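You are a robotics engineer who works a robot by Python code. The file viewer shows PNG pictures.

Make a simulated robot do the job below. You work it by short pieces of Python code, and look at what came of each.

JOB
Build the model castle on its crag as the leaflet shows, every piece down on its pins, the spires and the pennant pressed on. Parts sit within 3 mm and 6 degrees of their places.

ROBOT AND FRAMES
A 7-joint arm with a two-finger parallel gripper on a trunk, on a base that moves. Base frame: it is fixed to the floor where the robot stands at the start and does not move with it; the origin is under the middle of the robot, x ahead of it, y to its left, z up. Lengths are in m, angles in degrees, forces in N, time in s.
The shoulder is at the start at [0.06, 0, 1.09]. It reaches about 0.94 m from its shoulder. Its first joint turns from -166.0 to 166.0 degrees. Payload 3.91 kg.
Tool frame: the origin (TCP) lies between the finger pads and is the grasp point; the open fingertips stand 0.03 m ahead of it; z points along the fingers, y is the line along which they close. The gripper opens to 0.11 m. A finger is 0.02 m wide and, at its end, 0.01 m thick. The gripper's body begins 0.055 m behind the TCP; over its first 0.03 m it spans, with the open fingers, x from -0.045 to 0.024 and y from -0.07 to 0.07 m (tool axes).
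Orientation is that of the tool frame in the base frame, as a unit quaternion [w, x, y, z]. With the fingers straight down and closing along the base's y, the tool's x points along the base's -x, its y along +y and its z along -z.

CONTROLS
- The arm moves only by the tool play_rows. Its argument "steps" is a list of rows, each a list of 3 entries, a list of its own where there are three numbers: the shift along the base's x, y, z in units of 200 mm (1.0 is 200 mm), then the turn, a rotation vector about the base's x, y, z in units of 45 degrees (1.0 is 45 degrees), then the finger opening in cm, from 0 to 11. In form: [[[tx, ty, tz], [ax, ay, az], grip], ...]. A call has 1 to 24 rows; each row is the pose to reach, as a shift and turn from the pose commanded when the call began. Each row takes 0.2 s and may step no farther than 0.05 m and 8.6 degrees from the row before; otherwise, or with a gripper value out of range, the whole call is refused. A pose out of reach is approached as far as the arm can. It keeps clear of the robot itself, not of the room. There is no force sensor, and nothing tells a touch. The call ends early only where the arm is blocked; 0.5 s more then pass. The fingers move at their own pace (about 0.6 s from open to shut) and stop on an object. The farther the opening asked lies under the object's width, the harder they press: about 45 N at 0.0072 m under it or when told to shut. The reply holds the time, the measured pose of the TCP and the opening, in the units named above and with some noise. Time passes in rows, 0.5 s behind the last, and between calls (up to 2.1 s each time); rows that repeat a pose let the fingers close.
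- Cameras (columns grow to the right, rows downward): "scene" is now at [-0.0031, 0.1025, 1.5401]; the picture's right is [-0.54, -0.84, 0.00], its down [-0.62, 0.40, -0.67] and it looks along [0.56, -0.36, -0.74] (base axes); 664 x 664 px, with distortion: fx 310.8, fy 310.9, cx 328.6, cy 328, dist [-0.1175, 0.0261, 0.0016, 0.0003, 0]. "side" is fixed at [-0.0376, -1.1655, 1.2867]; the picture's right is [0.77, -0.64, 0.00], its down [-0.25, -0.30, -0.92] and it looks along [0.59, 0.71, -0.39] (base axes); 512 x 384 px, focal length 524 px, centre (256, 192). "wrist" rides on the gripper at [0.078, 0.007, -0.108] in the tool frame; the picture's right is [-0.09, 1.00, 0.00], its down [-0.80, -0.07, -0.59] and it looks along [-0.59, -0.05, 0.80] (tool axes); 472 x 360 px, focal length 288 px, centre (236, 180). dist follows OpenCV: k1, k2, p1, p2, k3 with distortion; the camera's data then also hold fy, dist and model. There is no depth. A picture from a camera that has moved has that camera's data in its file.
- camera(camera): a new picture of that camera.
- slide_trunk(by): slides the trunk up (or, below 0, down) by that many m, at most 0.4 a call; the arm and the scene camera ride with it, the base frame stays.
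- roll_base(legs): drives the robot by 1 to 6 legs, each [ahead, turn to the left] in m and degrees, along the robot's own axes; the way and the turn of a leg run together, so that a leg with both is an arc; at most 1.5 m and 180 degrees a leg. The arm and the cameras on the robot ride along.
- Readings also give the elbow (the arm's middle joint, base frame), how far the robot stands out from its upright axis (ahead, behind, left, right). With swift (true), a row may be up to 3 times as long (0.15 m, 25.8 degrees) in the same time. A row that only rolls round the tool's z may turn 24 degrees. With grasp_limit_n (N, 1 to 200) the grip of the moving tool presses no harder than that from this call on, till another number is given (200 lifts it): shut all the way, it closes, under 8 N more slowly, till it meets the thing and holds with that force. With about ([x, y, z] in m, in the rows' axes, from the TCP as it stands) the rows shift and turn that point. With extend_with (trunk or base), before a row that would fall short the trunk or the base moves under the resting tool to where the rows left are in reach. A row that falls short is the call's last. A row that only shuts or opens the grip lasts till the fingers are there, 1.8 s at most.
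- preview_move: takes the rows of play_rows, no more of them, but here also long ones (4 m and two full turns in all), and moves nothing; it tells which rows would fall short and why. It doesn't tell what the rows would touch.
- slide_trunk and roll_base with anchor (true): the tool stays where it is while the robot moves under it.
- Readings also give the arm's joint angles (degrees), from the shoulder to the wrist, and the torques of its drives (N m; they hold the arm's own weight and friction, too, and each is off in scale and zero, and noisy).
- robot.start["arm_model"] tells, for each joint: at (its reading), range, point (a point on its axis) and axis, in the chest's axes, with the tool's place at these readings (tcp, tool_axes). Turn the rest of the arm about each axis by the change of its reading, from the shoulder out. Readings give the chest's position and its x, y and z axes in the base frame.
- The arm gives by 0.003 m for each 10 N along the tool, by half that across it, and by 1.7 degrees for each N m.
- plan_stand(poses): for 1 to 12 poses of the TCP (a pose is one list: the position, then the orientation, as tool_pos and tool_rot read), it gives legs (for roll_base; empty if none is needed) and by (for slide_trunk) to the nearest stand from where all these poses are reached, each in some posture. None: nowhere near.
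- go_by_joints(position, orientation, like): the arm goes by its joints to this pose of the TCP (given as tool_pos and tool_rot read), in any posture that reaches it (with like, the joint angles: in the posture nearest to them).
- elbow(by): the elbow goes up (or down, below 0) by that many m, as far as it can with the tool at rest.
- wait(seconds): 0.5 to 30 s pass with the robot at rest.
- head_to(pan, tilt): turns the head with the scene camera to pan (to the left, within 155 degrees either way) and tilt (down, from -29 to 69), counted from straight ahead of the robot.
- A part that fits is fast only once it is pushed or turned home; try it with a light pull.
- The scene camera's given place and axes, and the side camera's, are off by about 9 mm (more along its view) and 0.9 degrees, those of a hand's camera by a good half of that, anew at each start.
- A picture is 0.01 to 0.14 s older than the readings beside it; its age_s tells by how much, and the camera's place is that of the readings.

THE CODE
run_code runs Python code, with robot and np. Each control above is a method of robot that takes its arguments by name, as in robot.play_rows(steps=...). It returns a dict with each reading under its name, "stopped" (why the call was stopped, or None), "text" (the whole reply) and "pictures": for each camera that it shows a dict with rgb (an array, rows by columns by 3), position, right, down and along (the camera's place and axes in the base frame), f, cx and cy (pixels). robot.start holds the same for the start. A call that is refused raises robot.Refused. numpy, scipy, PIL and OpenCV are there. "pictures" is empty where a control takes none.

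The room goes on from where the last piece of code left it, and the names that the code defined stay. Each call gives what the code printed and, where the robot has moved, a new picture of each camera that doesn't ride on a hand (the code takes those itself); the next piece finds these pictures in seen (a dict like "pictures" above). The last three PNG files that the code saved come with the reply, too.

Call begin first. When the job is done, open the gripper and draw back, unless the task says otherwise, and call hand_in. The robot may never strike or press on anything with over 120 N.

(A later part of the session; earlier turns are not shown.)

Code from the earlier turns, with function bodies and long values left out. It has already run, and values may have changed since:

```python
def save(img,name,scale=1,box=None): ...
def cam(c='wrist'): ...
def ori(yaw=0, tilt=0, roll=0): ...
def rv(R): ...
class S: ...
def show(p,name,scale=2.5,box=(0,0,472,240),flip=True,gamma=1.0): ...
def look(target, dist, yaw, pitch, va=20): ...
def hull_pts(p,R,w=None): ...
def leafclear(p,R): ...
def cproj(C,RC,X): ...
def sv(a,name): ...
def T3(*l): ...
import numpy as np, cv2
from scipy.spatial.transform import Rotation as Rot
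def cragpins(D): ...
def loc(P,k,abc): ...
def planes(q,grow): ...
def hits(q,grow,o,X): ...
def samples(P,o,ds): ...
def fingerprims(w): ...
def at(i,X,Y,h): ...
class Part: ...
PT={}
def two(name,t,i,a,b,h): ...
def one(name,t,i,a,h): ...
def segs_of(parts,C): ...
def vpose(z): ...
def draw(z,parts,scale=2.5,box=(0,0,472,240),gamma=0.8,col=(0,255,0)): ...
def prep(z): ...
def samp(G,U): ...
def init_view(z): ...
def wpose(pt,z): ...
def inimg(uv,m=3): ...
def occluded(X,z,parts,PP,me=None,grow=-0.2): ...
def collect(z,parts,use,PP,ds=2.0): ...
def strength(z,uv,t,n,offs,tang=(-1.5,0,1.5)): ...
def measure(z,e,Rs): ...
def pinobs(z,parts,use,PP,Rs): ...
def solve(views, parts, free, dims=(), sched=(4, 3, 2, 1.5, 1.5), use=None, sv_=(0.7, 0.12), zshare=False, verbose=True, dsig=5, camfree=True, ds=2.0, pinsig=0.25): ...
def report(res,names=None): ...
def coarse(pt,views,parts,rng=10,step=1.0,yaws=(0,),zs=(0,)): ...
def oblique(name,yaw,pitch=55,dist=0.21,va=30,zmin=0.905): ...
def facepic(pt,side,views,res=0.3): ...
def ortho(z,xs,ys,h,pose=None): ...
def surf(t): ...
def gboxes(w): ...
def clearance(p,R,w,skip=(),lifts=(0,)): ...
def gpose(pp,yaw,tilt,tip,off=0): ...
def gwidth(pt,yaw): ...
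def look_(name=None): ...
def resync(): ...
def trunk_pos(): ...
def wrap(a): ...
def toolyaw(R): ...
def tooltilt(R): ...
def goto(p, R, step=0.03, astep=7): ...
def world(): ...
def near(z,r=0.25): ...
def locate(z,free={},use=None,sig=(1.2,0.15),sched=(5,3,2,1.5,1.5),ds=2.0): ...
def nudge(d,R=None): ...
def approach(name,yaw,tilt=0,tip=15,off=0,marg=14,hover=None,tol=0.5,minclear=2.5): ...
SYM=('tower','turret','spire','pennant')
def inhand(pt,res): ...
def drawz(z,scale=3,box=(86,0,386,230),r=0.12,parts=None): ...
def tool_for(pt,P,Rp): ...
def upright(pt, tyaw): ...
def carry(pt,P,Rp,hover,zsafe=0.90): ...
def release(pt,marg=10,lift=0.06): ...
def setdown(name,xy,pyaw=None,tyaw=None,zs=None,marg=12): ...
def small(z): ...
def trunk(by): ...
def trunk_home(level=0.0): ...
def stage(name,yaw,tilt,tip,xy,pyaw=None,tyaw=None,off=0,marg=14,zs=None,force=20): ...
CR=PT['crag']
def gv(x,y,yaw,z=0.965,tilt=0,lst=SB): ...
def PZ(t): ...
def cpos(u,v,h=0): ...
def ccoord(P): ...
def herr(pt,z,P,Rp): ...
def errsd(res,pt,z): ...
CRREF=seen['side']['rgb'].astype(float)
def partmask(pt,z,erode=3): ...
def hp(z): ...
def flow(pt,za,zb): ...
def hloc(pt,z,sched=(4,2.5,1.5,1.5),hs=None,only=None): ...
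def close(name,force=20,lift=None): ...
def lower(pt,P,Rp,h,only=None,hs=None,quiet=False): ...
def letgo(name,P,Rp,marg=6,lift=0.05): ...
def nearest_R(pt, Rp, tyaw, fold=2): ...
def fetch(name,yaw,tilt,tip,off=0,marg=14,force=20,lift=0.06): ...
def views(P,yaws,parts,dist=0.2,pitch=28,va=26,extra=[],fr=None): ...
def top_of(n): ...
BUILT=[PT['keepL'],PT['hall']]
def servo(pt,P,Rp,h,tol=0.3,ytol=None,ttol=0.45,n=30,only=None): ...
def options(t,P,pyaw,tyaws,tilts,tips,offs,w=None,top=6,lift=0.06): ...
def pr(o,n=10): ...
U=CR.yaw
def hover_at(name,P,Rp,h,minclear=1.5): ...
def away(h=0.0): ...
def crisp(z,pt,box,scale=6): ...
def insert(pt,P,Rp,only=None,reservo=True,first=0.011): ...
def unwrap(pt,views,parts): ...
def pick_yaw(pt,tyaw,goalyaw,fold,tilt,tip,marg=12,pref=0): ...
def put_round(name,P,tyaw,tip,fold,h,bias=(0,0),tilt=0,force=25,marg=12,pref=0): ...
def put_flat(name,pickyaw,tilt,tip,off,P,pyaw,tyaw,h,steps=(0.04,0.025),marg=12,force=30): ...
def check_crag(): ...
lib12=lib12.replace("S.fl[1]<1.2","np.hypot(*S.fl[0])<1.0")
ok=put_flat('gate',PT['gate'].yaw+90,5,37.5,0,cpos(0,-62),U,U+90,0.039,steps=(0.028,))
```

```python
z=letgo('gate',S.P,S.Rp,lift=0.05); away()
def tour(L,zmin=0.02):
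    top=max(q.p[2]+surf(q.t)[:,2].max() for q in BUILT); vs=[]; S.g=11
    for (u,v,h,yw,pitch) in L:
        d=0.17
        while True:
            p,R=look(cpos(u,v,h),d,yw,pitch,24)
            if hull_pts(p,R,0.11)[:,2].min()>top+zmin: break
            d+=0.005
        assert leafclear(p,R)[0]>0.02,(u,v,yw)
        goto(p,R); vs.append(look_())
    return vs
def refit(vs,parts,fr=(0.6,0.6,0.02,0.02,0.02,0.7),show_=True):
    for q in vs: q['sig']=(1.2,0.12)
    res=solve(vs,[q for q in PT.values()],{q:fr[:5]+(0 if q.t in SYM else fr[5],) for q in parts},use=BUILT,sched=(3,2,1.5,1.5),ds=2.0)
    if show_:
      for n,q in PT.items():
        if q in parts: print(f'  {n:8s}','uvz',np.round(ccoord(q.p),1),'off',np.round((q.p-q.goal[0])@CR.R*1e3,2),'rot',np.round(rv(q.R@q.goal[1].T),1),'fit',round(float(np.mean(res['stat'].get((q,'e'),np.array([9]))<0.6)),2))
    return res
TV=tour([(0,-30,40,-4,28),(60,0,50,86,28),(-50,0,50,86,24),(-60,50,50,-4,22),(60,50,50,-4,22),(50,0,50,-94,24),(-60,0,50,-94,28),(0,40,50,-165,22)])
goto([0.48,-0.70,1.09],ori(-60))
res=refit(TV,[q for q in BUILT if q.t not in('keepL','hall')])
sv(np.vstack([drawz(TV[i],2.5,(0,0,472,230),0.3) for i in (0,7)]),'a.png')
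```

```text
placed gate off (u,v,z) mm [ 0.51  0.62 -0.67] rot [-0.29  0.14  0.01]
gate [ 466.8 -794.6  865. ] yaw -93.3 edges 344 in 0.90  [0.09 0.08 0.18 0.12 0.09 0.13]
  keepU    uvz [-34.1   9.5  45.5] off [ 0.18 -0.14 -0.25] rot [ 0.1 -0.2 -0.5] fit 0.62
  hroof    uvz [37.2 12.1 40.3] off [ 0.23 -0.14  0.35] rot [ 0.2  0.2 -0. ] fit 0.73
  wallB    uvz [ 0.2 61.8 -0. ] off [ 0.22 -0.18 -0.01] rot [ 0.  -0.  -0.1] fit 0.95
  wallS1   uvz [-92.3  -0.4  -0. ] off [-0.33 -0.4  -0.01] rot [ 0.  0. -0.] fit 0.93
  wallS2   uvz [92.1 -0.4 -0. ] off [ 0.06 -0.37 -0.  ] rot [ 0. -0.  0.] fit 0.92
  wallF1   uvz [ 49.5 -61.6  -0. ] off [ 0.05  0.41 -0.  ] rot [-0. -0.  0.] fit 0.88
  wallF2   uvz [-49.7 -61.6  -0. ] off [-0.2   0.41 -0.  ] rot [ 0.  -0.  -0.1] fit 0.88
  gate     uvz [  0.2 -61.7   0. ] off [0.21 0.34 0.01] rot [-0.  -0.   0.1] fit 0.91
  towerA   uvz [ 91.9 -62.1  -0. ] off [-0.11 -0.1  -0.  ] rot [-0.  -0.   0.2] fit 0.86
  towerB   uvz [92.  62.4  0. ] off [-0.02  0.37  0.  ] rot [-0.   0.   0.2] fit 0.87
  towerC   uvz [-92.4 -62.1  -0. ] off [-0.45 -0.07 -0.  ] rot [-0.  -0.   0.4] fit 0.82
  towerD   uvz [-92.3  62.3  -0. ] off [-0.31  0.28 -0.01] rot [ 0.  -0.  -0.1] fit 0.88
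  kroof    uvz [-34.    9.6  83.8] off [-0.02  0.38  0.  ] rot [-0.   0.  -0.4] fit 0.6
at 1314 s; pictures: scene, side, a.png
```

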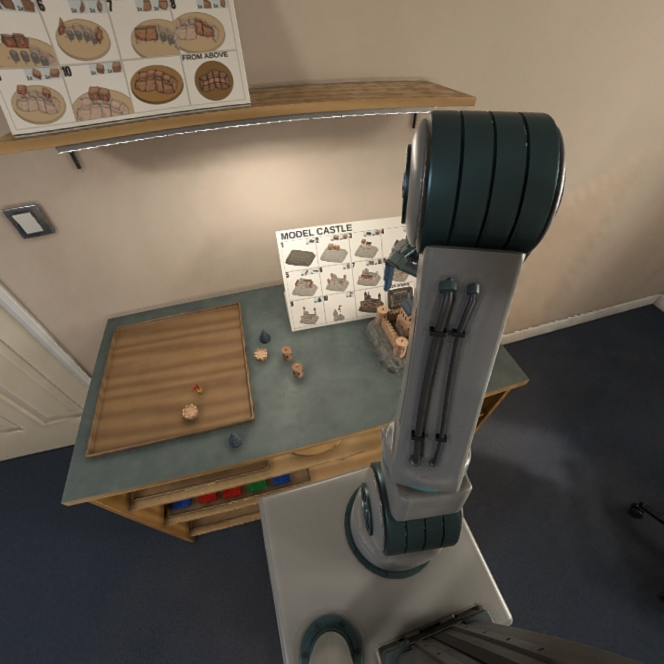

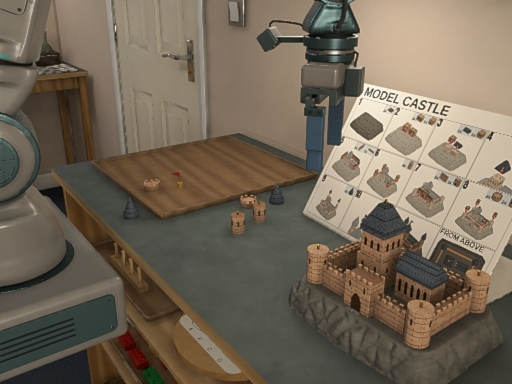

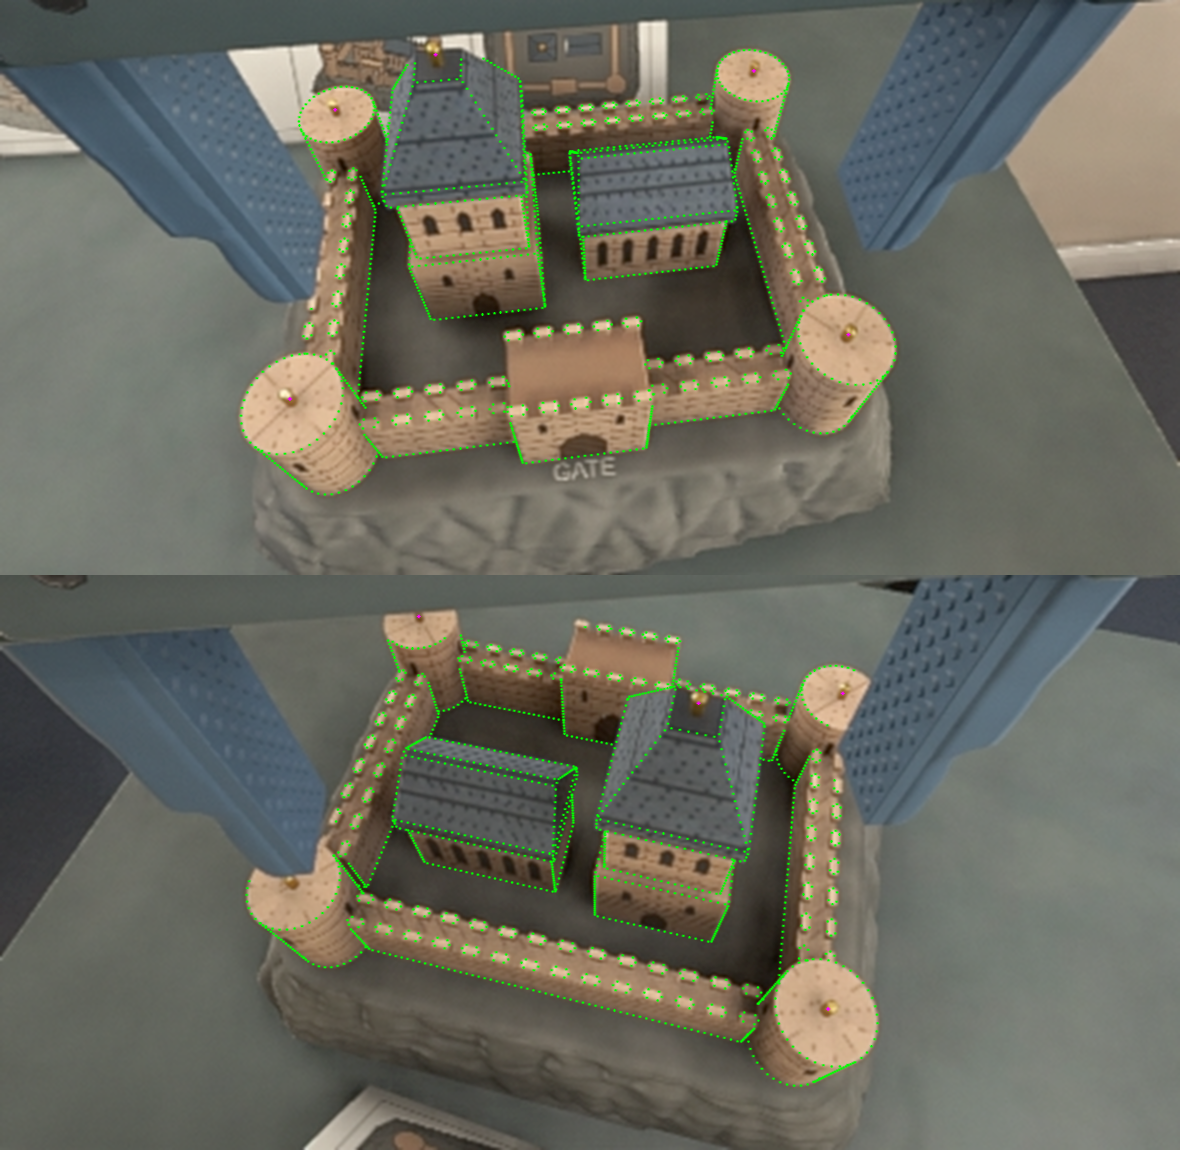

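```python
ims=[]
for n,t in [('crown2','towerC'),('crown1','towerA')]:
    ok=put_round(n,top_of(t),U+90,2.5,8,0.016); print(ok); assert ok
    z=letgo(n,S.P,S.Rp,lift=0.045); ims.append(drawz(z,2)); away()
sv(np.hstack(ims),'a.png')
```

```text
crown2 pick yaw -22.3
crown2 clear (21.9, 'turret2', 'finger') open 48.4 hover 55
 aligned 1 [ 0.34 -0.37 -1.09] [ 0.07 -0.11 -0.29]
crown2 [ 627.  -346.1  821.1] yaw -22.1 edges 101 in 0.96  [0.11 0.09 0.   0.   0.   0.31]
 down [-0.14 -0.07 -0.05] [-0.03 -0.07 -0.32]
 width 0.036 model 0.0364
 in hand [-0.23 -0.03 32.22] moved [-0.28 -0.03 -0.34] [-0.03  0.   -0.01] w 0.036 edges 101 0.81
 flow since open (array([-0.18, -0.82], dtype=float32), 0.97) y0 -0.12
 place clear (5.4, 'towerC', 'tip') leaflet 0.197
 arrive [3.6 1.4 0.8] [ 0.19 -0.17 -0.04] vision-reading [ 0.3  0.9 -0.9]
 half way [ -1.    0.2 -59.7]
 servo h=16 tries 3 e [ 0.19 -0.38 -0.22] rot [-0.01 -0.06  0.19] sd [0.09 0.07 0.15] pins 0 edges 972 slip px [-0.04  0.03] 0.39
 lower to 11.0: e [  0.05  -0.25 -11.14] rot [ 0.01 -0.04  0.2 ] slip px [-0.06  0.03] 0.38 dtq [0.5 0.2]
 lower to 6.0: e [ 0.37 -0.46 -6.1 ] rot [-0.03 -0.15  0.2 ] slip px [-0.11  0.01] 0.46 dtq [-0.2 -0.5]
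 lower to 3.0: e [ 0.23 -0.42 -2.7 ] rot [-0.04 -0.13  0.2 ] slip px [-0.06 -0.03] 0.39 dtq [-0.1  0.2]
 lower to -1.2: e [ 0.22 -0.45  0.95] rot [ 0.07 -0.14  0.23] slip px [-0.07 -0.  ] 0.35 dtq [0.3 0.3]
True
 placed crown2 off (u,v,z) mm [-0.37 -0.6  -0.31] rot [ 0.14  0.26 -0.2 ]
crown2 [ 471.  -701.4  915.3] yaw -3.5 edges 256 in 0.80  [0.15 0.08 0.25 0.21 0.23 0.22]
crown1 pick yaw 19.0
crown1 clear (31.6, 'pennant', 'tip') open 48.4 hover 50
 aligned 4 [ 0.21 -0.15  0.74] [ 0.21  0.31 -0.28]
crown1 [ 505.4 -135.   825.2] yaw 18.9 edges 101 in 0.94  [0.95 0.94 0.   0.   0.   0.34]
 down [-0.33 -0.21  0.67] [ 0.03  0.23 -0.3 ]
 width 0.0361 model 0.0364
 in hand [ 0.8  -0.02 32.12] moved [ 0.3  -0.02  0.28] [-0.02  0.03  0.14] w 0.0361 edges 101 0.69
 flow since open (array([0.01, 0.78], dtype=float32), 0.85) y0 -0.03
 place clear (5.4, 'towerA', 'tip') leaflet 0.186
 arrive [2.3 2.1 3.5] [-0.2  -0.08 -0.06] vision-reading [-0.9 -0.2 -1.5]
 half way [ -0.4  -0.  -60.5]
 servo h=16 tries 1 e [-0.14 -0.1  -0.29] rot [-0.02 -0.03 -0.11] sd [0.09 0.07 0.14] pins 0 edges 976 slip px [-0.01  0.05] 0.3
 lower to 11.0: e [ -0.11  -0.09 -11.61] rot [ 0.03 -0.01 -0.1 ] slip px [-0.01  0.03] 0.3 dtq [0.2 0.1]
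 lower to 6.0: e [-0.24  0.01 -5.4 ] rot [-0.02 -0.07 -0.12] slip px [0.01 0.07] 0.3 dtq [-0.6 -0.1]
 lower to 3.0: e [-0.04  0.2  -3.53] rot [-0.03 -0.01 -0.09] slip px [0.01 0.05] 0.29 dtq [ 0.4 -0.2]
 lower to -1.2: e [ 0.21 -0.04  0.17] rot [ 0.08 -0.1  -0.13] slip px [-0.01  0.09] 0.32 dtq [2.3 0.9]
True
 placed crown1 off (u,v,z) mm [-0.17 -0.53  0.15] rot [0.34 0.31 0.2 ]
crown1 [ 460.2 -885.6  915.8] yaw -3.1 edges 256 in 0.76  [0.15 0.08 0.25 0.22 0.23 0.22]
at 1375 s; pictures: scene, side, a.png
```

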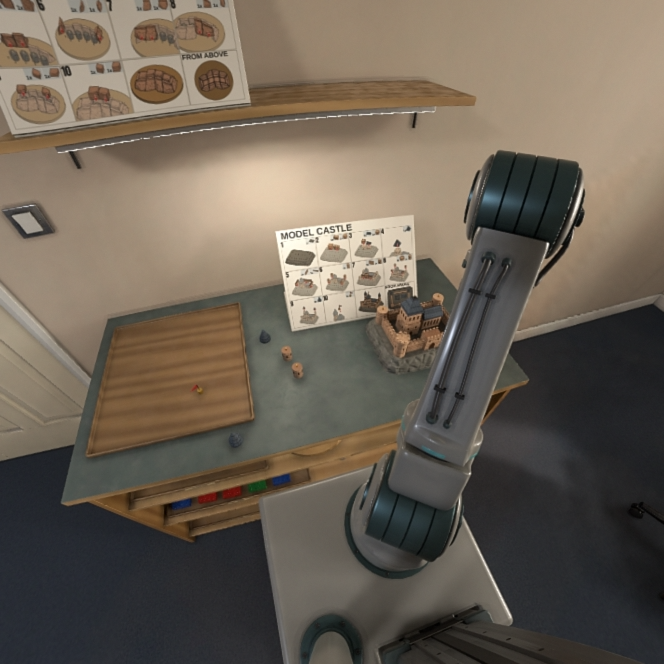

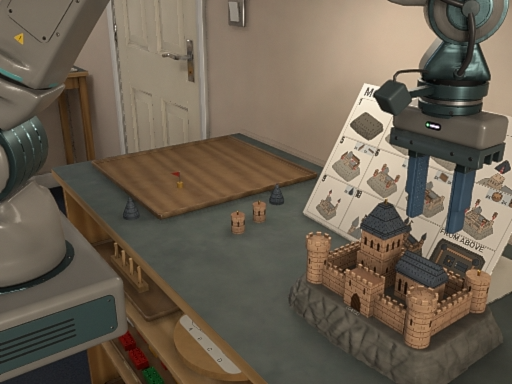

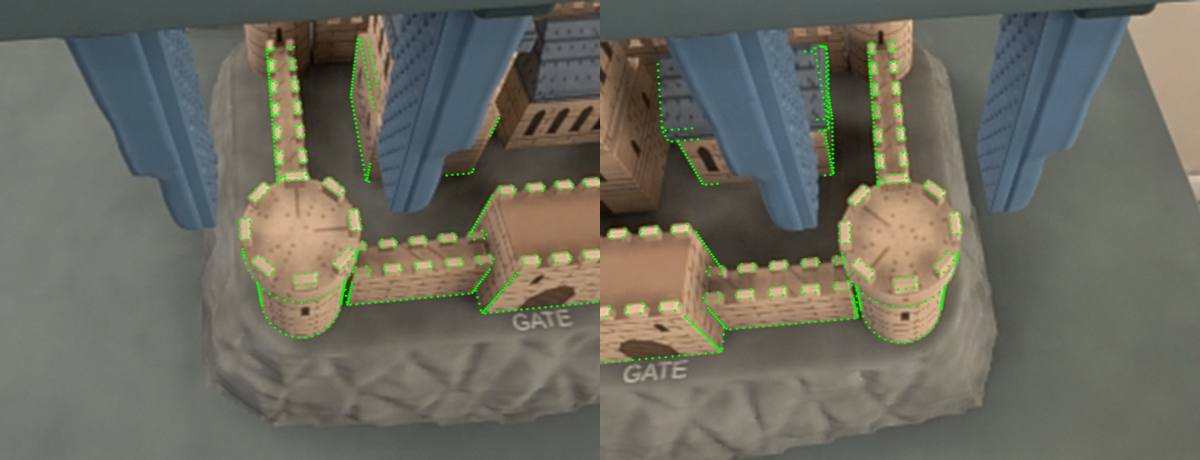

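```python
ims=[]
for n,t in [('turret1','towerD'),('turret2','towerB')]:
    ok=put_round(n,top_of(t),U+90,14,6,0.016); print(ok); assert ok
    z=letgo(n,S.P,S.Rp,lift=0.045); ims.append(drawz(z,2)); away()
sv(np.hstack(ims),'a.png')
```

```text
turret1 pick yaw -3.2
turret1 clear (41.4, 'turret2', 'finger') open 39.0 hover 42
 aligned 3 [ 0.45  0.19 -0.96] [-0.13 -0.07 -0.34]
turret1 [ 532.9 -428.1  821.1] yaw -3.2 edges 100 in 0.89 pins 1 med 0.72 [0.25 0.21 0.   0.   0.   0.  ]
 down [ 0.33 -0.07  0.15] [-0.18  0.03 -0.24]
 width 0.0258 model 0.027
 in hand [-0.32  0.04 43.84] moved [-0.01  0.04 -0.01] [ 0.04 -0.08  0.  ] w 0.0258 edges 63 0.89
 flow since open (array([-0.4 ,  0.24], dtype=float32), 0.51) y0 -0.19
 place clear (13.8, 'towerD', 'tip') leaflet 0.095
 arrive [-0.6 -1.1  4.7] [-0.04 -0.02 -0.21] vision-reading [ 0.2 -0.3 -0.1]
 half way [ -0.8  -0.1 -60.1]
 servo h=16 tries 2 e [ 0.12 -0.37  0.59] rot [ 0.03 -0.05  0.34] sd [0.08 0.07 0.11] pins 0 edges 812 slip px [0.04 0.06] 0.11
 lower to 11.0: e [  0.1   -0.33 -11.07] rot [ 0.01 -0.08  0.37] slip px [0.04 0.04] 0.12 dtq [ 0.6 -0.3]
 lower to 6.0: e [-0.06 -0.24 -5.66] rot [ 0.02 -0.05  0.36] slip px [0.02 0.04] 0.11 dtq [0.3 0.3]
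 lower to 3.0: e [-0.09 -0.23 -3.02] rot [ 0.06 -0.09  0.37] slip px [-0.    0.04] 0.1 dtq [-1.1 -0.7]
 lower to -1.2: e [-0.37 -0.14  0.6 ] rot [0.06 0.03 0.35] slip px [0.01 0.06] 0.18 dtq [1.2 0.6]
True
 placed turret1 off (u,v,z) mm [ 0.   -0.04 -0.4 ] rot [-0.32 -0.03 -0.35]
turret1 [ 595.6 -709.2  915.2] yaw -3.7 edges 204 in 0.81 pins 2 med 0.27 [0.23 0.1  0.34 0.17 0.26 0.  ]
turret2 pick yaw -10.2
turret2 clear (61.6, 'spire1', 'tip') open 39.0 hover 42
 aligned 3 [ 0.19 -0.48 -1.2 ] [ 0.18  0.31 -0.31]
turret2 [ 598.8 -415.1  821.1] yaw -10.2 edges 100 in 0.90 pins 1 med 0.42 [0.95 0.94 0.   0.   0.   0.  ]
 down [-0.23 -0.48  0.06] [ 0.21  0.35 -0.24]
 width 0.0257 model 0.027
 in hand [ 0.01  0.02 43.78] moved [-0.42  0.02 -0.16] [ 0.02 -0.03 -0.  ] w 0.0257 edges 62 0.92
 flow since open (array([-1.16, -0.66], dtype=float32), 1.34) y0 -0.4
 place clear (13.8, 'towerB', 'tip') leaflet 0.084
 arrive [1.8 1.  0.9] [ 0.14 -0.09  0.22] vision-reading [-1.7  0.4 -0.7]
 half way [  0.7   0.7 -60.5]
 servo h=16 tries 10 e [ 0.23 -0.07  0.01] rot [ 0.1  -0.16 -0.31] sd [0.08 0.07 0.13] pins 0 edges 858 slip px [-0.02  0.01] 0.11
 lower to 11.0: e [  0.12   0.17 -10.67] rot [ 0.07 -0.23 -0.32] slip px [-0.02  0.01] 0.11 dtq [0.7 0.3]
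 lower to 6.0: e [-0.12 -0.08 -6.27] rot [ 0.02 -0.18 -0.32] slip px [-0.03 -0.  ] 0.13 dtq [ 0.2 -0. ]
 lower to 3.0: e [-0.37 -0.13 -2.73] rot [ 0.01 -0.19 -0.34] slip px [-0.04 -0.01] 0.15 dtq [-1.2 -0.3]
 lower to -1.2: e [-0.38  0.13  0.67] rot [ 0.03 -0.19 -0.32] slip px [-0.03 -0.  ] 0.13 dtq [1.4 0.3]
True
 placed turret2 off (u,v,z) mm [ 0.06 -0.03 -0.45] rot [-0.4   0.06  0.32]
turret2 [ 585.  -893.2  915.2] yaw -3.0 edges 204 in 0.82 pins 2 med 0.39 [0.24 0.1  0.33 0.18 0.25 0.  ]
at 1436 s; pictures: scene, side, a.png
```

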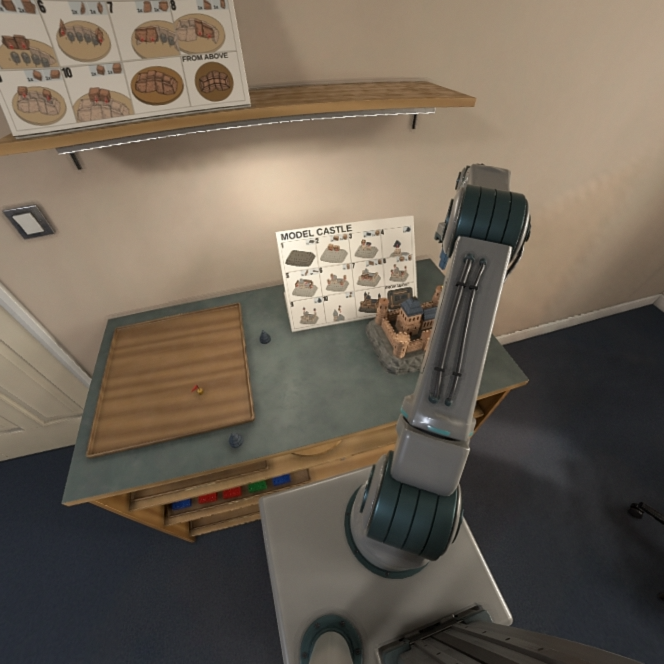

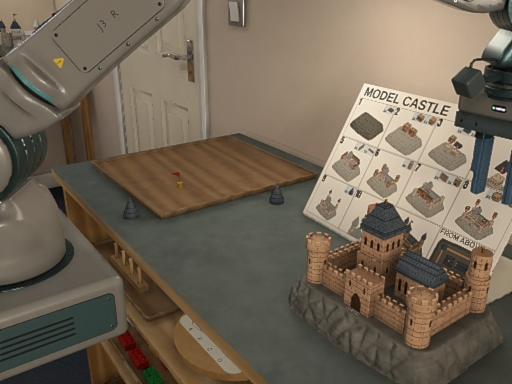

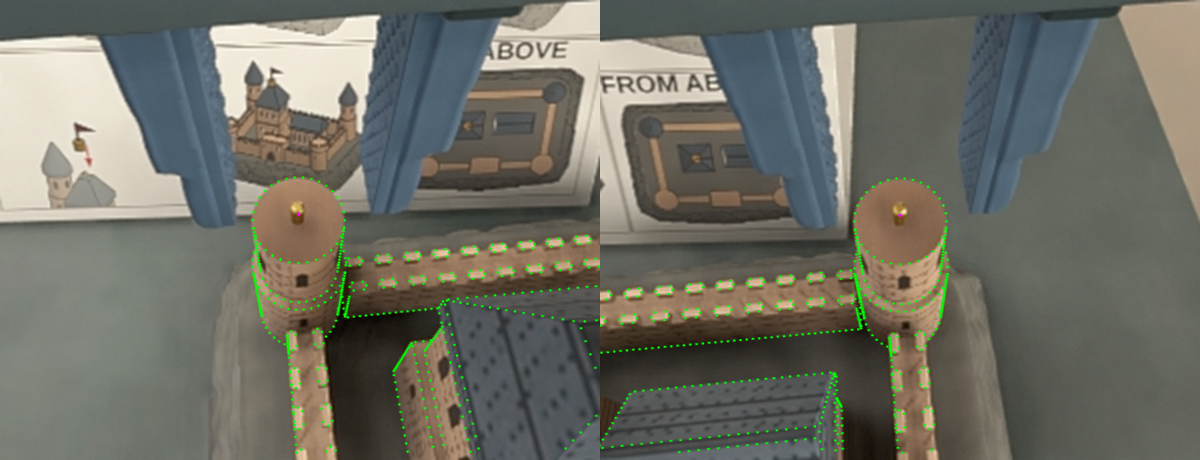

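```python
TV=tour([(92,62,70,86,24),(-92,62,70,86,24),(-92,62,70,-4,22),(92,62,70,-4,22),(92,62,70,-94,24),(-92,62,70,-94,24)])
res=refit(TV,[PT[n] for n in('turret1','turret2','towerB','towerD')],fr=(0.6,0.6,0.02,0.1,0.1,0)); away()
goto([0.55,-0.55,1.06],ori(-4))
pt=PT['spire2']; z=fetch('spire2',-4,0,1.2,marg=12,force=45); b=drawz(z,2)
P=top_of('turret2'); Rp=upright(pt,U+90)
hover_at('spire2',P,Rp,0.016); z=servo(pt,P,Rp,0.016,tol=0.35); a=drawz(z,2)
lower(pt,P,Rp,0.011)
if np.hypot(*S.e[:2])>0.55: servo(pt,P,Rp,0.011,tol=0.4)
T0=S.tq.copy()
for h in (0.008,0.006,0.004,0.002):
    z=lower(pt,P,Rp,h); print('    torque',np.round(S.tq-T0,1))
    if -S.e[2]>h*1e3+1.0 or (S.tq-T0)[1]>2.5: break
sv(np.hstack([a,drawz(S.z,2)]),'a.png')
```

```text
towerB   uvz [92.  62.3  0. ] off [-0.03  0.29  0.  ] rot [-0.   0.   0.2] fit 0.89
  towerD   uvz [-92.5  62.3  -0. ] off [-0.5   0.34 -0.  ] rot [-0.   0.  -0.1] fit 0.8
  turret1  uvz [-92.6  62.1  49.9] off [-0.29 -0.14 -0.  ] rot [ 0.   0.  -0.4] fit 0.74
  turret2  uvz [91.7 62.2 49.9] off [-0.32 -0.14  0.  ] rot [-0.   0.   0.3] fit 0.77
spire2 clear (120.7, 'pennant', 'body') open 45.7 hover 56
 aligned 1 [-0.38  0.2  -1.54] [-0.1   0.04  0.18]
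spire2 [ 399.9 -232.   821.1] yaw -14.4 edges 118 in 0.86  [0.96 0.95 0.   0.   0.   0.  ]
 down [ 0.1  -0.42 -0.35] [-0.05  0.    0.25]
 width 0.0318 model 0.0337
 in hand [-0.46  0.18 31.42] moved [-0.34  0.18 -0.13] [-0.   -0.14 -0.  ] w 0.0318 edges 107 0.83
 flow since open (array([-1.54, -0.59], dtype=float32), 1.7) y0 -0.44
 place clear (5.4, 'turret2', 'tip') leaflet 0.096
 arrive [-1.   1.9  2.4] [-0.54 -0.01  0.  ] vision-reading [-1.2  0.1 -0.7]
 servo h=16 tries 1 e [ 0.06  0.07 -1.  ] rot [-0.01 -0.18  0.  ] sd [0.09 0.08 0.13] pins 0 edges 1027 slip px [-0.05  0.09] 0.2
 lower to 11.0: e [ -0.2    0.1  -10.33] rot [-0.06 -0.31  0.  ] slip px [-0.06  0.09] 0.21 dtq [-0.7 -0.9]
 lower to 8.0: e [-0.06  0.2  -8.55] rot [-0.05 -0.25  0.  ] slip px [-0.06  0.09] 0.2 dtq [0.3 0.5]
    torque [-0.4  0.3 -0.3  0.5 -0.  -0.2  0. ]
 lower to 6.0: e [-0.05  0.24 -5.58] rot [ 0.02 -0.24  0.  ] slip px [-0.05  0.1 ] 0.19 dtq [-0.4  0.1]
    torque [-0.4 -0.1 -0.3  0.7  0.  -0.1  0. ]
 lower to 4.0: e [-0.25  0.43 -4.15] rot [-0.03 -0.29  0.  ] slip px [-0.05  0.1 ] 0.17 dtq [0.6 0.1]
    torque [-0.3  0.5 -0.2  0.8  0.  -0.2  0. ]
 lower to 2.0: e [-0.11  0.37 -1.47] rot [-0.07 -0.29  0.  ] slip px [-0.04  0.08] 0.18 dtq [-0.2  0.1]
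    torque [-0.4  0.3 -0.3  0.9  0.1 -0.2 -0. ]
at 1477 s; pictures: scene, side, a.png
```

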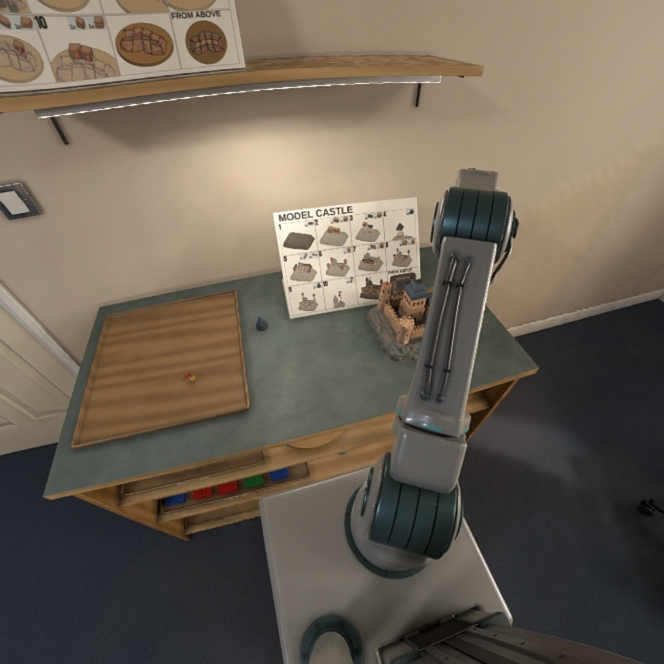

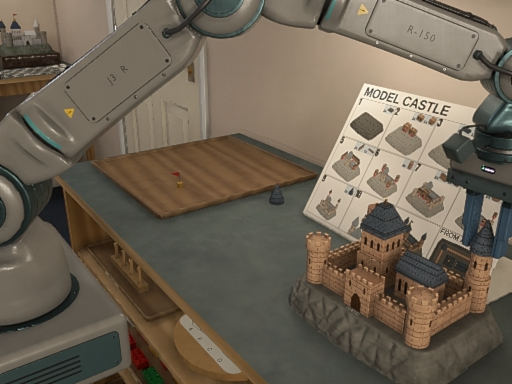

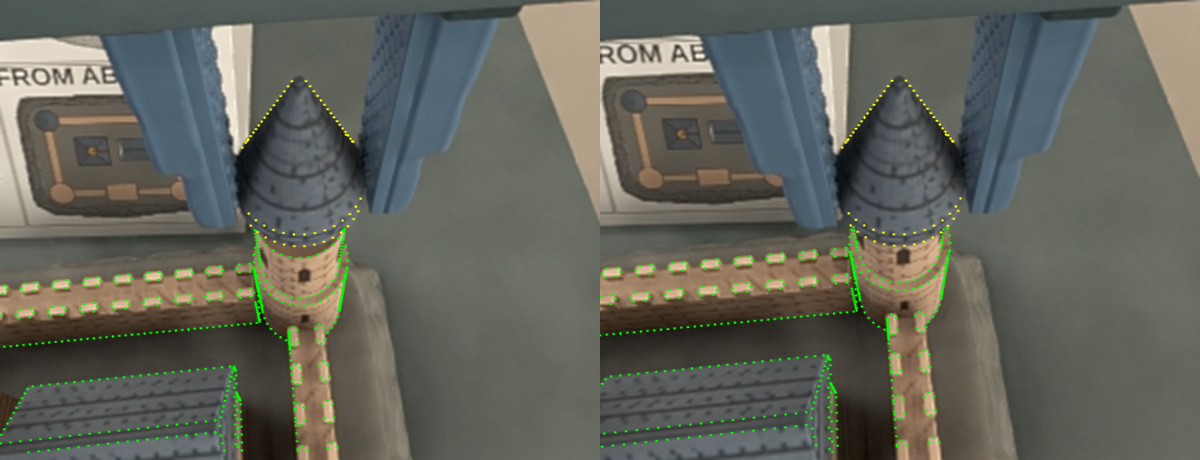

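```python
AM=robot.start['arm_model']
def fk(j):
    pts=np.array(AM['point'],float); ax=np.array(AM['axis'],float); tcp=np.array(AM['tcp'],float); d=np.array(j)-AM['at']
    for i in range(7):
        Rm=Rot.from_rotvec(ax[i]/np.linalg.norm(ax[i])*d[i],degrees=True).as_matrix(); pts[i+1:]=(pts[i+1:]-pts[i])@Rm.T+pts[i]; ax[i+1:]=ax[i+1:]@Rm.T; tcp=Rm@(tcp-pts[i])+pts[i]
    return pts,ax,tcp
def force(T0):
    pts,ax,tcp=fk(S.j); J=np.cross(ax,tcp-pts); w=np.array([1,1,1,1,3,3,0.])
    F=np.linalg.lstsq(J*w[:,None],-(S.tq-T0)*w,rcond=None)[0]; return np.array(S.r['chest axes']).T@F
def press(pt,P,Rp,T0,Fmax=20,n=14,step=0.001):
    tot=0
    for i in range(n):
        trunk(-step); tot+=step; z=look_(); hloc(pt,z); e,er=herr(pt,z,P,Rp); S.z=z; S.e=e; fl=flow(pt,pt.zref,z); Fv=force(T0)
        print(f'  {tot*1e3:.0f} mm: e',np.round(e,2),'rot',np.round(er,2),'slip',fl[0],'F',np.round(Fv,1),'w',S.w)
        if Fv[2]>Fmax or np.hypot(*e[:2])>1.6 or np.hypot(*fl[0])>2: break
    return tot
tot=press(pt,P,Rp,T0,20,12)
sv(drawz(S.z,3),'a.png'); save(cam('side'),'b.png',7,(440,190,512,310))
```

```text
1 mm: e [-0.17  0.41 -0.38] rot [-0.03 -0.31  0.  ] slip [-0.04  0.09] F [-0.2 -0.   0.7] w 0.0318
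  2 mm: e [-0.13  0.33  0.33] rot [-0.04 -0.32  0.  ] slip [-0.02  0.09] F [-0.3  0.2  0.5] w 0.0318
  3 mm: e [-0.17  0.35  0.32] rot [-0.01 -0.31  0.  ] slip [-0.03  0.09] F [-0.7  0.5  3.7] w 0.0318
  4 mm: e [-0.08  0.27  0.38] rot [ 0.03 -0.24  0.  ] slip [-0.04  0.09] F [-0.3  0.1  6.3] w 0.0318
  5 mm: e [-0.07  0.3   0.39] rot [ 0.03 -0.23  0.  ] slip [-0.03  0.09] F [-0.2  0.1  8.7] w 0.0318
  6 mm: e [0.07 0.17 0.45] rot [ 0.19 -0.01  0.  ] slip [-0.03  0.09] F [ 0.1 -0.1  9.7] w 0.0318
  7 mm: e [0.02 0.21 0.46] rot [ 0.17 -0.01  0.  ] slip [-0.04  0.1 ] F [-0.4  0.2 13.4] w 0.0318
  8 mm: e [0.04 0.21 0.46] rot [ 0.2  -0.01  0.  ] slip [-0.04  0.1 ] F [-0.2  0.2 15.4] w 0.0318
  9 mm: e [0.07 0.17 0.47] rot [ 0.23  0.04 -0.  ] slip [-0.04  0.1 ] F [-0.   0.  17.5] w 0.0318
  10 mm: e [0.1  0.16 0.48] rot [ 0.23  0.05 -0.  ] slip [-0.04  0.11] F [ 0.3 -0.2 16.8] w 0.0318
  11 mm: e [0.17 0.14 0.54] rot [ 0.23  0.12 -0.  ] slip [-0.05  0.13] F [ 0.7 -0.6 17.9] w 0.0318
  12 mm: e [0.17 0.14 0.52] rot [ 0.26  0.12 -0.  ] slip [-0.03  0.14] F [ 0.5 -0.4 20.7] w 0.0318
at 1483 s; pictures: scene, side, a.png, b.png
```

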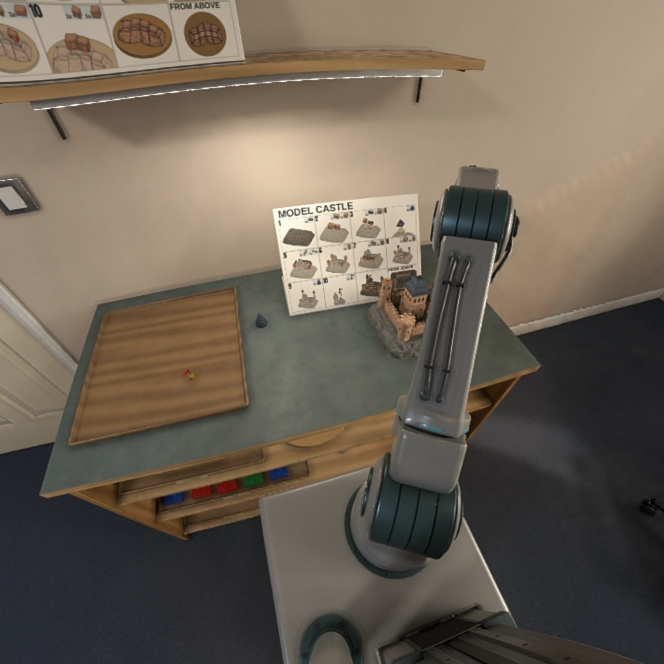

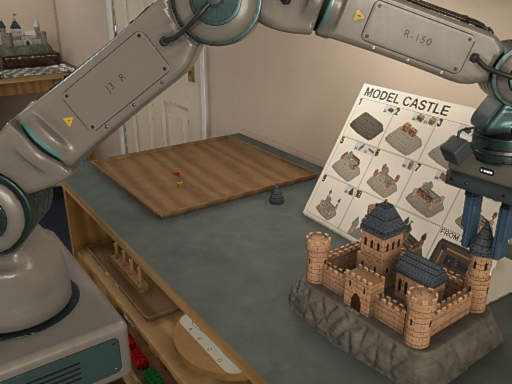

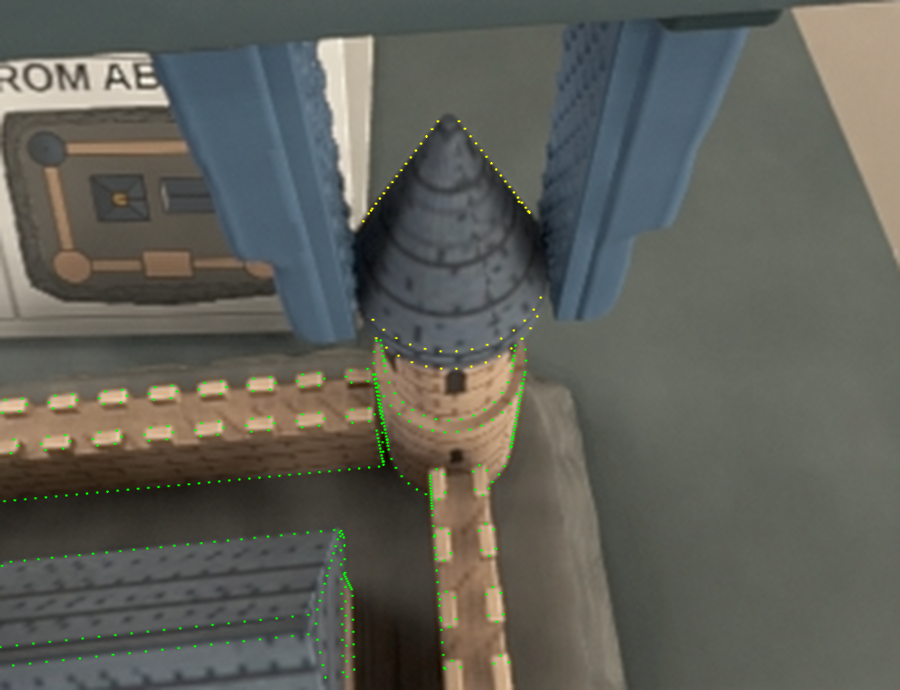

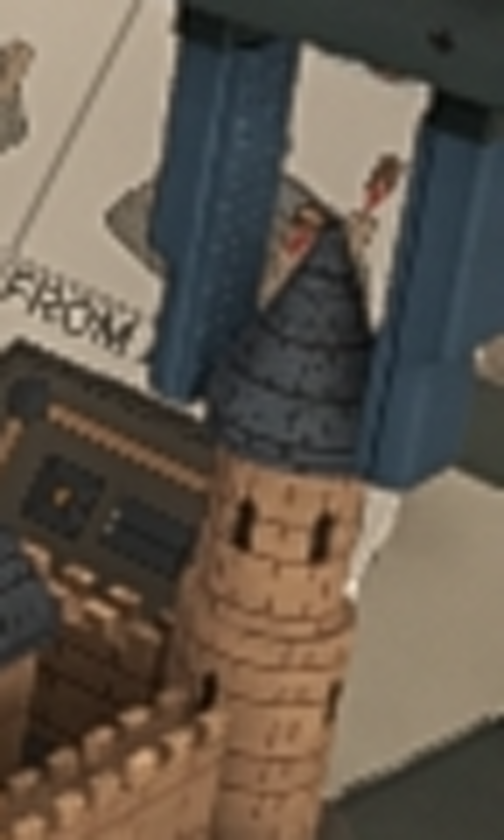

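```python
def track(za,zb,X,win=13):
    uv=cproj(*vpose(za),X).astype(np.float32).reshape(-1,1,2); g,s,_=cv2.calcOpticalFlowPyrLK(hp(za),hp(zb),uv,None,winSize=(win,win),maxLevel=1); return np.round((g-uv)[:,0],2)
def pulltest(pt,P,Rp,T0,tot,probe,lift=0.003):
    za=S.z; sa=cam('side')['rgb']; ims=[]
    trunk(tot-0.002); z=look_(); hloc(pt,z); print(' unloaded e',np.round(herr(pt,z,P,Rp)[0],2),'F',np.round(force(T0),1))
    for i in range(4):
        h=-herr(pt,z,P,Rp)[0][2]
        if h>lift*1e3-0.7 or force(T0)[2]<-4: break
        trunk(min(0.002,lift-h*1e-3)); z=look_(); hloc(pt,z,only=[q for q in BUILT if q.t not in('turret','kroof')])
        print(' lifted e',np.round(herr(pt,z,P,Rp)[0],2),'F',np.round(force(T0),1),'slip',flow(pt,pt.zref,z)[0],'probes px',track(za,z,probe).tolist())
    S.z=z; return za,z,sa,cam('side')['rgb']
tw,tu=PT['towerB'],PT['turret2']; fr=CR.R@[0,-1,0]
probe=np.array([tu.p+fr*0.0135+[0,0,0.019],tw.p+fr*0.016+[0,0,0.036]])
za,zb,sa,sb=pulltest(pt,P,Rp,T0,tot,probe)
box=(196,60,276,150); A=np.hstack([show(q,None,5,box) for q in(za,zb)]); Bq=np.hstack([cv2.resize(q[215:305,455:510],None,fx=5,fy=5,interpolation=cv2.INTER_CUBIC) for q in(sa,sb)]); sv(np.hstack([A,Bq]),'a.png')
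```

```text
unloaded e [0.09 0.17 0.38] F [ 0.4 -0.2  1.9]
 lifted e [-0.05  0.37 -1.01] F [ 0.2 -0.2 -0.6] slip [-0.01  0.13] probes px [[0.0, 0.009999999776482582], [-0.029999999329447746, -0.7300000190734863]]
 lifted e [ 0.05  0.31 -3.34] F [-0.1 -0.1 -0.1] slip [-0.03  0.13] probes px [[-0.0, -0.0], [-0.28999999165534973, -1.5800000429153442]]
at 1485 s; pictures: scene, side, a.png
```

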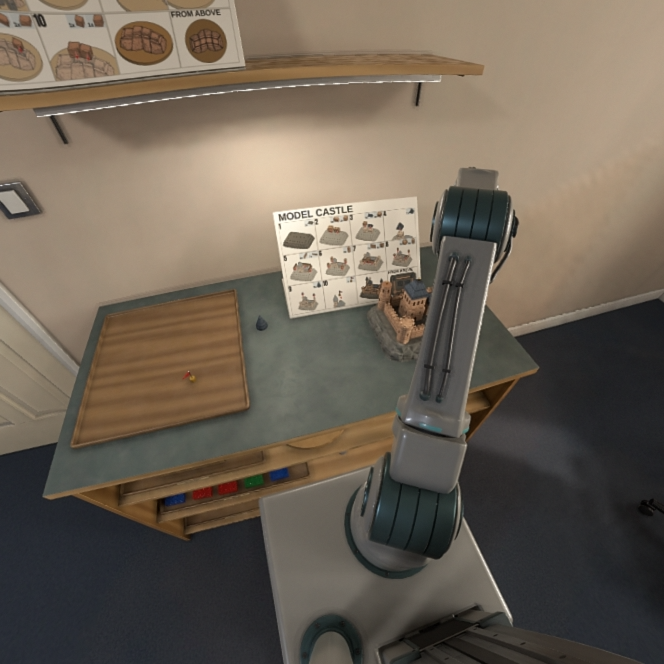

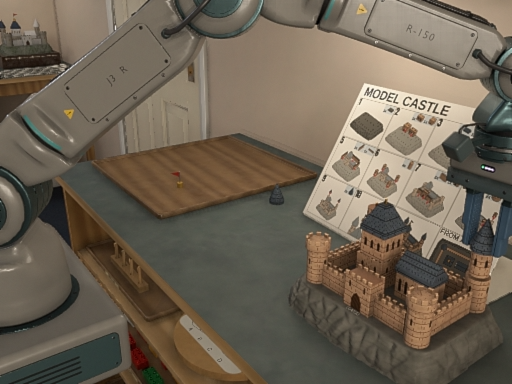

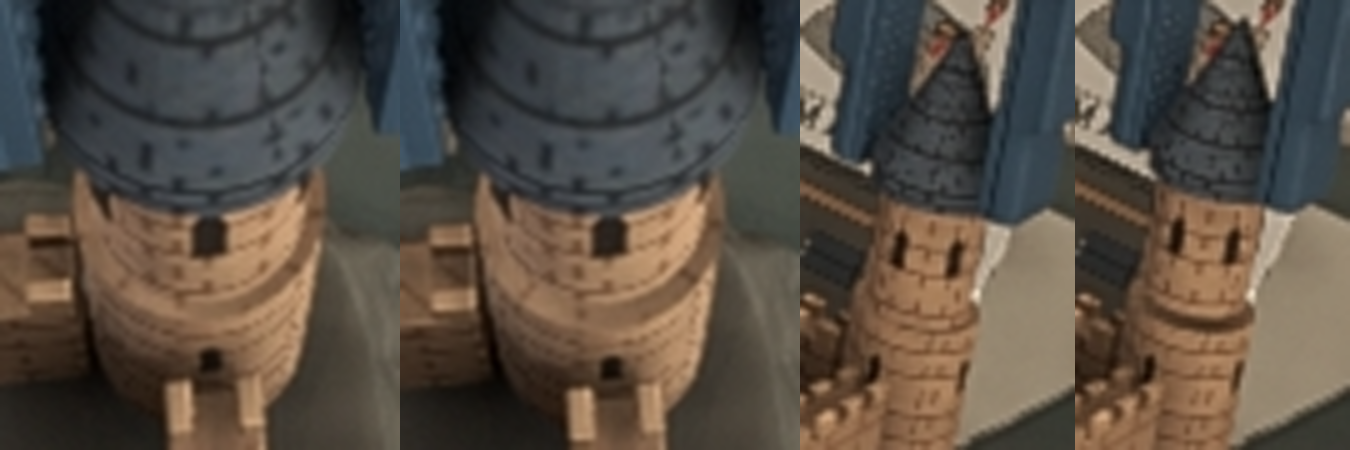

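```python
z=lower(pt,P,Rp,-0.002); print(np.round(force(T0),1)); assert S.e[2]>-0.3
z=letgo('spire2',P,Rp,marg=8,lift=0.065); away()
goto([0.58,-0.55,1.07],ori(-4))
pt=PT['spire1']; z=fetch('spire1',-4,0,1.2,marg=12,force=45); b=drawz(z,2)
P=top_of('turret1'); Rp=upright(pt,U+90)
hover_at('spire1',P,Rp,0.016); z=servo(pt,P,Rp,0.016,tol=0.35); a=drawz(z,2)
lower(pt,P,Rp,0.011)
if np.hypot(*S.e[:2])>0.55: servo(pt,P,Rp,0.011,tol=0.4)
T0=S.tq.copy()
for h in (0.007,0.004,0.002):
    z=lower(pt,P,Rp,h); Fv=force(T0); print('    F',np.round(Fv,1))
    assert -S.e[2]<h*1e3+1.5 and Fv[2]<5
tot=press(pt,P,Rp,T0,19,8,0.002)
sv(np.hstack([a,drawz(S.z,2)]),'a.png')
```

```text
lower to -2.0: e [-0.15  0.45  0.32] rot [ 0.12 -0.17  0.  ] slip px [-0.01  0.13] 0.23 dtq [1.1 1.7]
[ 0.1 -0.1  2.4]
 placed spire2 off (u,v,z) mm [ 0.29 -0.28  0.73] rot [ 0.05 -0.29  0.21]
spire2 [ 584.6 -893.1  952.2] yaw -13.3 edges 308 in 0.80  [0.13 0.07 0.28 0.17 0.2  0.  ]
spire1 clear (174.5, 'pennant', 'upper') open 45.7 hover 56
 aligned 2 [-0.35  0.27  0.41] [-0.03  0.03 -0.21]
spire1 [ 689.5 -369.3  821.1] yaw -8.9 edges 116 in 0.83  [0.96 0.95 0.   0.   0.   0.  ]
 down [-0.38 -0.05  0.83] [-0.08 -0.13 -0.19]
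 width 0.032 model 0.0337
 in hand [ 0.06  0.12 30.46] moved [-0.24  0.12  0.09] [ 0.02 -0.15  0.  ] w 0.032 edges 107 0.89
 flow since open (array([-0.6 , -0.25], dtype=float32), 0.7) y0 -0.12
 place clear (5.4, 'turret1', 'tip') leaflet 0.105
 arrive [-0.5  1.3 -2.2] [ 0.28  0.05 -0.  ] vision-reading [ 0.   0.2 -0.3]
 servo h=16 tries 10 e [-0.3   0.18  0.25] rot [-0.09  0.24  0.  ] sd [0.08 0.07 0.12] pins 0 edges 1044 slip px [0.02 0.01] 0.1
 lower to 11.0: e [  0.06   0.2  -11.89] rot [-0.08  0.27  0.  ] slip px [0.03 0.01] 0.07 dtq [ 0.1 -0. ]
 lower to 7.0: e [-0.23  0.38 -6.63] rot [-0.11  0.26  0.  ] slip px [0.02 0.02] 0.09 dtq [-0.1  0.6]
    F [-0.3  0.1  0.4]
 lower to 4.0: e [-0.31  0.25 -4.51] rot [-0.11  0.25  0.  ] slip px [0.02 0.01] 0.07 dtq [-0.2 -0.3]
    F [-0.5  0.3 -0.1]
 lower to 2.0: e [-0.47  0.36 -1.9 ] rot [-0.13  0.25  0.  ] slip px [0.02 0.01] 0.1 dtq [0.1 0.3]
    F [-0.4  0.1  0.3]
  2 mm: e [ 0.5   0.03 -0.42] rot [-0.06  0.33  0.  ] slip [-0.01  0.  ] F [ 0.3 -0.1  1. ] w 0.032
  4 mm: e [ 0.47  0.04 -0.42] rot [-0.04  0.36  0.  ] slip [0.01 0.01] F [-0.9  0.4  9.1] w 0.032
  6 mm: e [ 0.49  0.03 -0.4 ] rot [-0.01  0.41  0.  ] slip [0.02 0.02] F [-0.9  0.3 13.4] w 0.032
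  8 mm: e [ 0.46  0.03 -0.36] rot [-0.    0.43  0.  ] slip [0.01 0.04] F [-0.6  0.2 14.3] w 0.032
  10 mm: e [ 0.47  0.05 -0.3 ] rot [ 0.03  0.5  -0.  ] slip [0.04 0.05] F [-1.1  0.4 20.7] w 0.032
at 1522 s; pictures: scene, side, a.png
```

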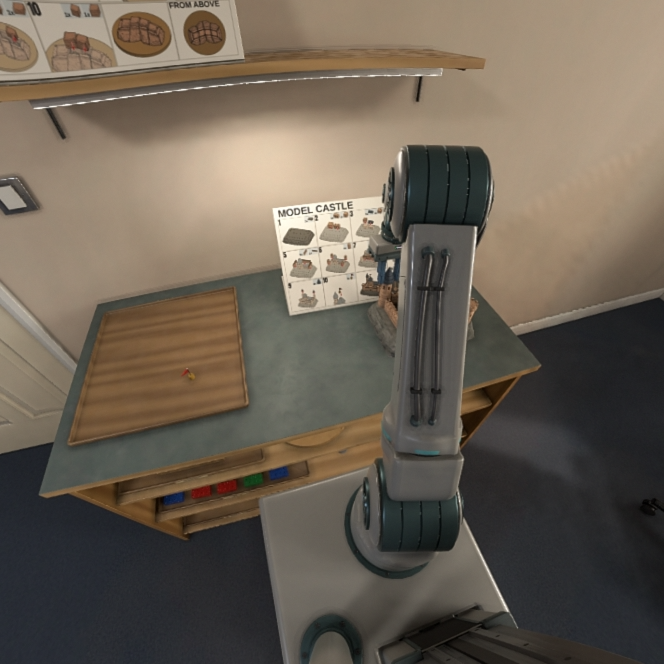

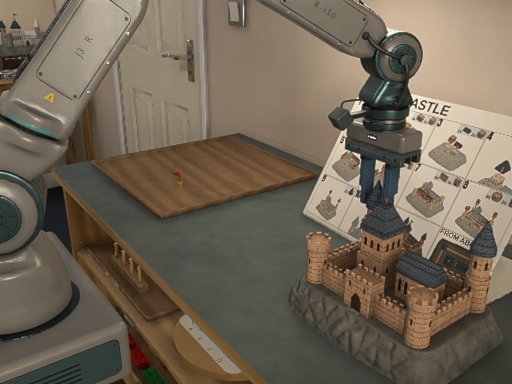

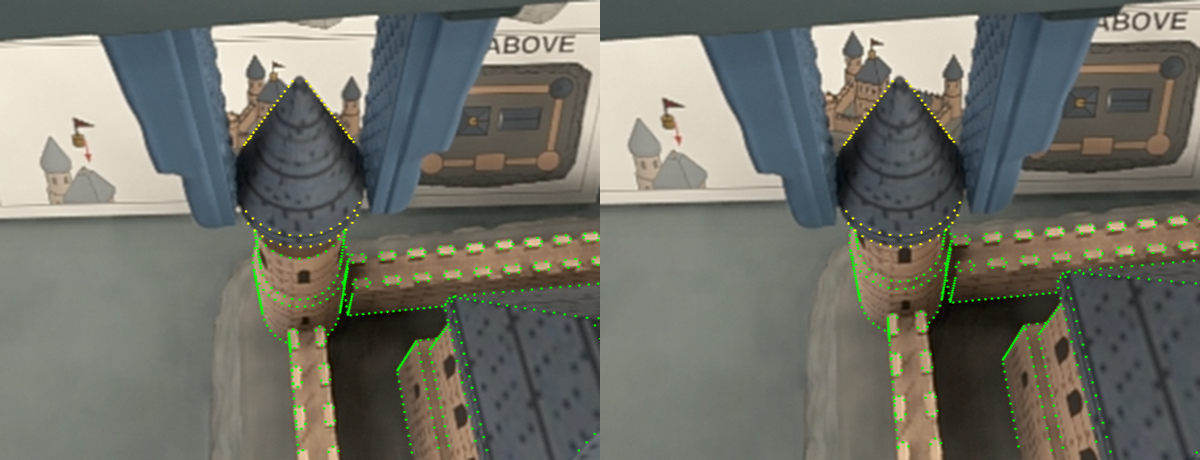

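```python
tw,tu=PT['towerD'],PT['turret1']
probe=np.array([tu.p+fr*0.0135+[0,0,0.019],tw.p+fr*0.016+[0,0,0.036]])
za,zb,sa,sb=pulltest(pt,P,Rp,T0,tot,probe)
box=(196,60,276,150); sv(np.hstack([show(q,None,5,box) for q in(za,zb)]),'a.png')
```

```text
unloaded e [ 0.36  0.06 -0.41] F [-0.6  0.2  3.9]
 lifted e [ 0.3   0.19 -0.89] F [ 0.3 -0.2 -1.6] slip [0.01 0.04] probes px [[0.03999999910593033, 0.05000000074505806], [0.009999999776482582, -0.30000001192092896]]
 lifted e [ 0.39  0.08 -3.3 ] F [ 0.2 -0.  -1.6] slip [0.02 0.04] probes px [[0.029999999329447746, 0.019999999552965164], [-0.07999999821186066, -1.3899999856948853]]
at 1524 s; pictures: scene, side, a.png
```

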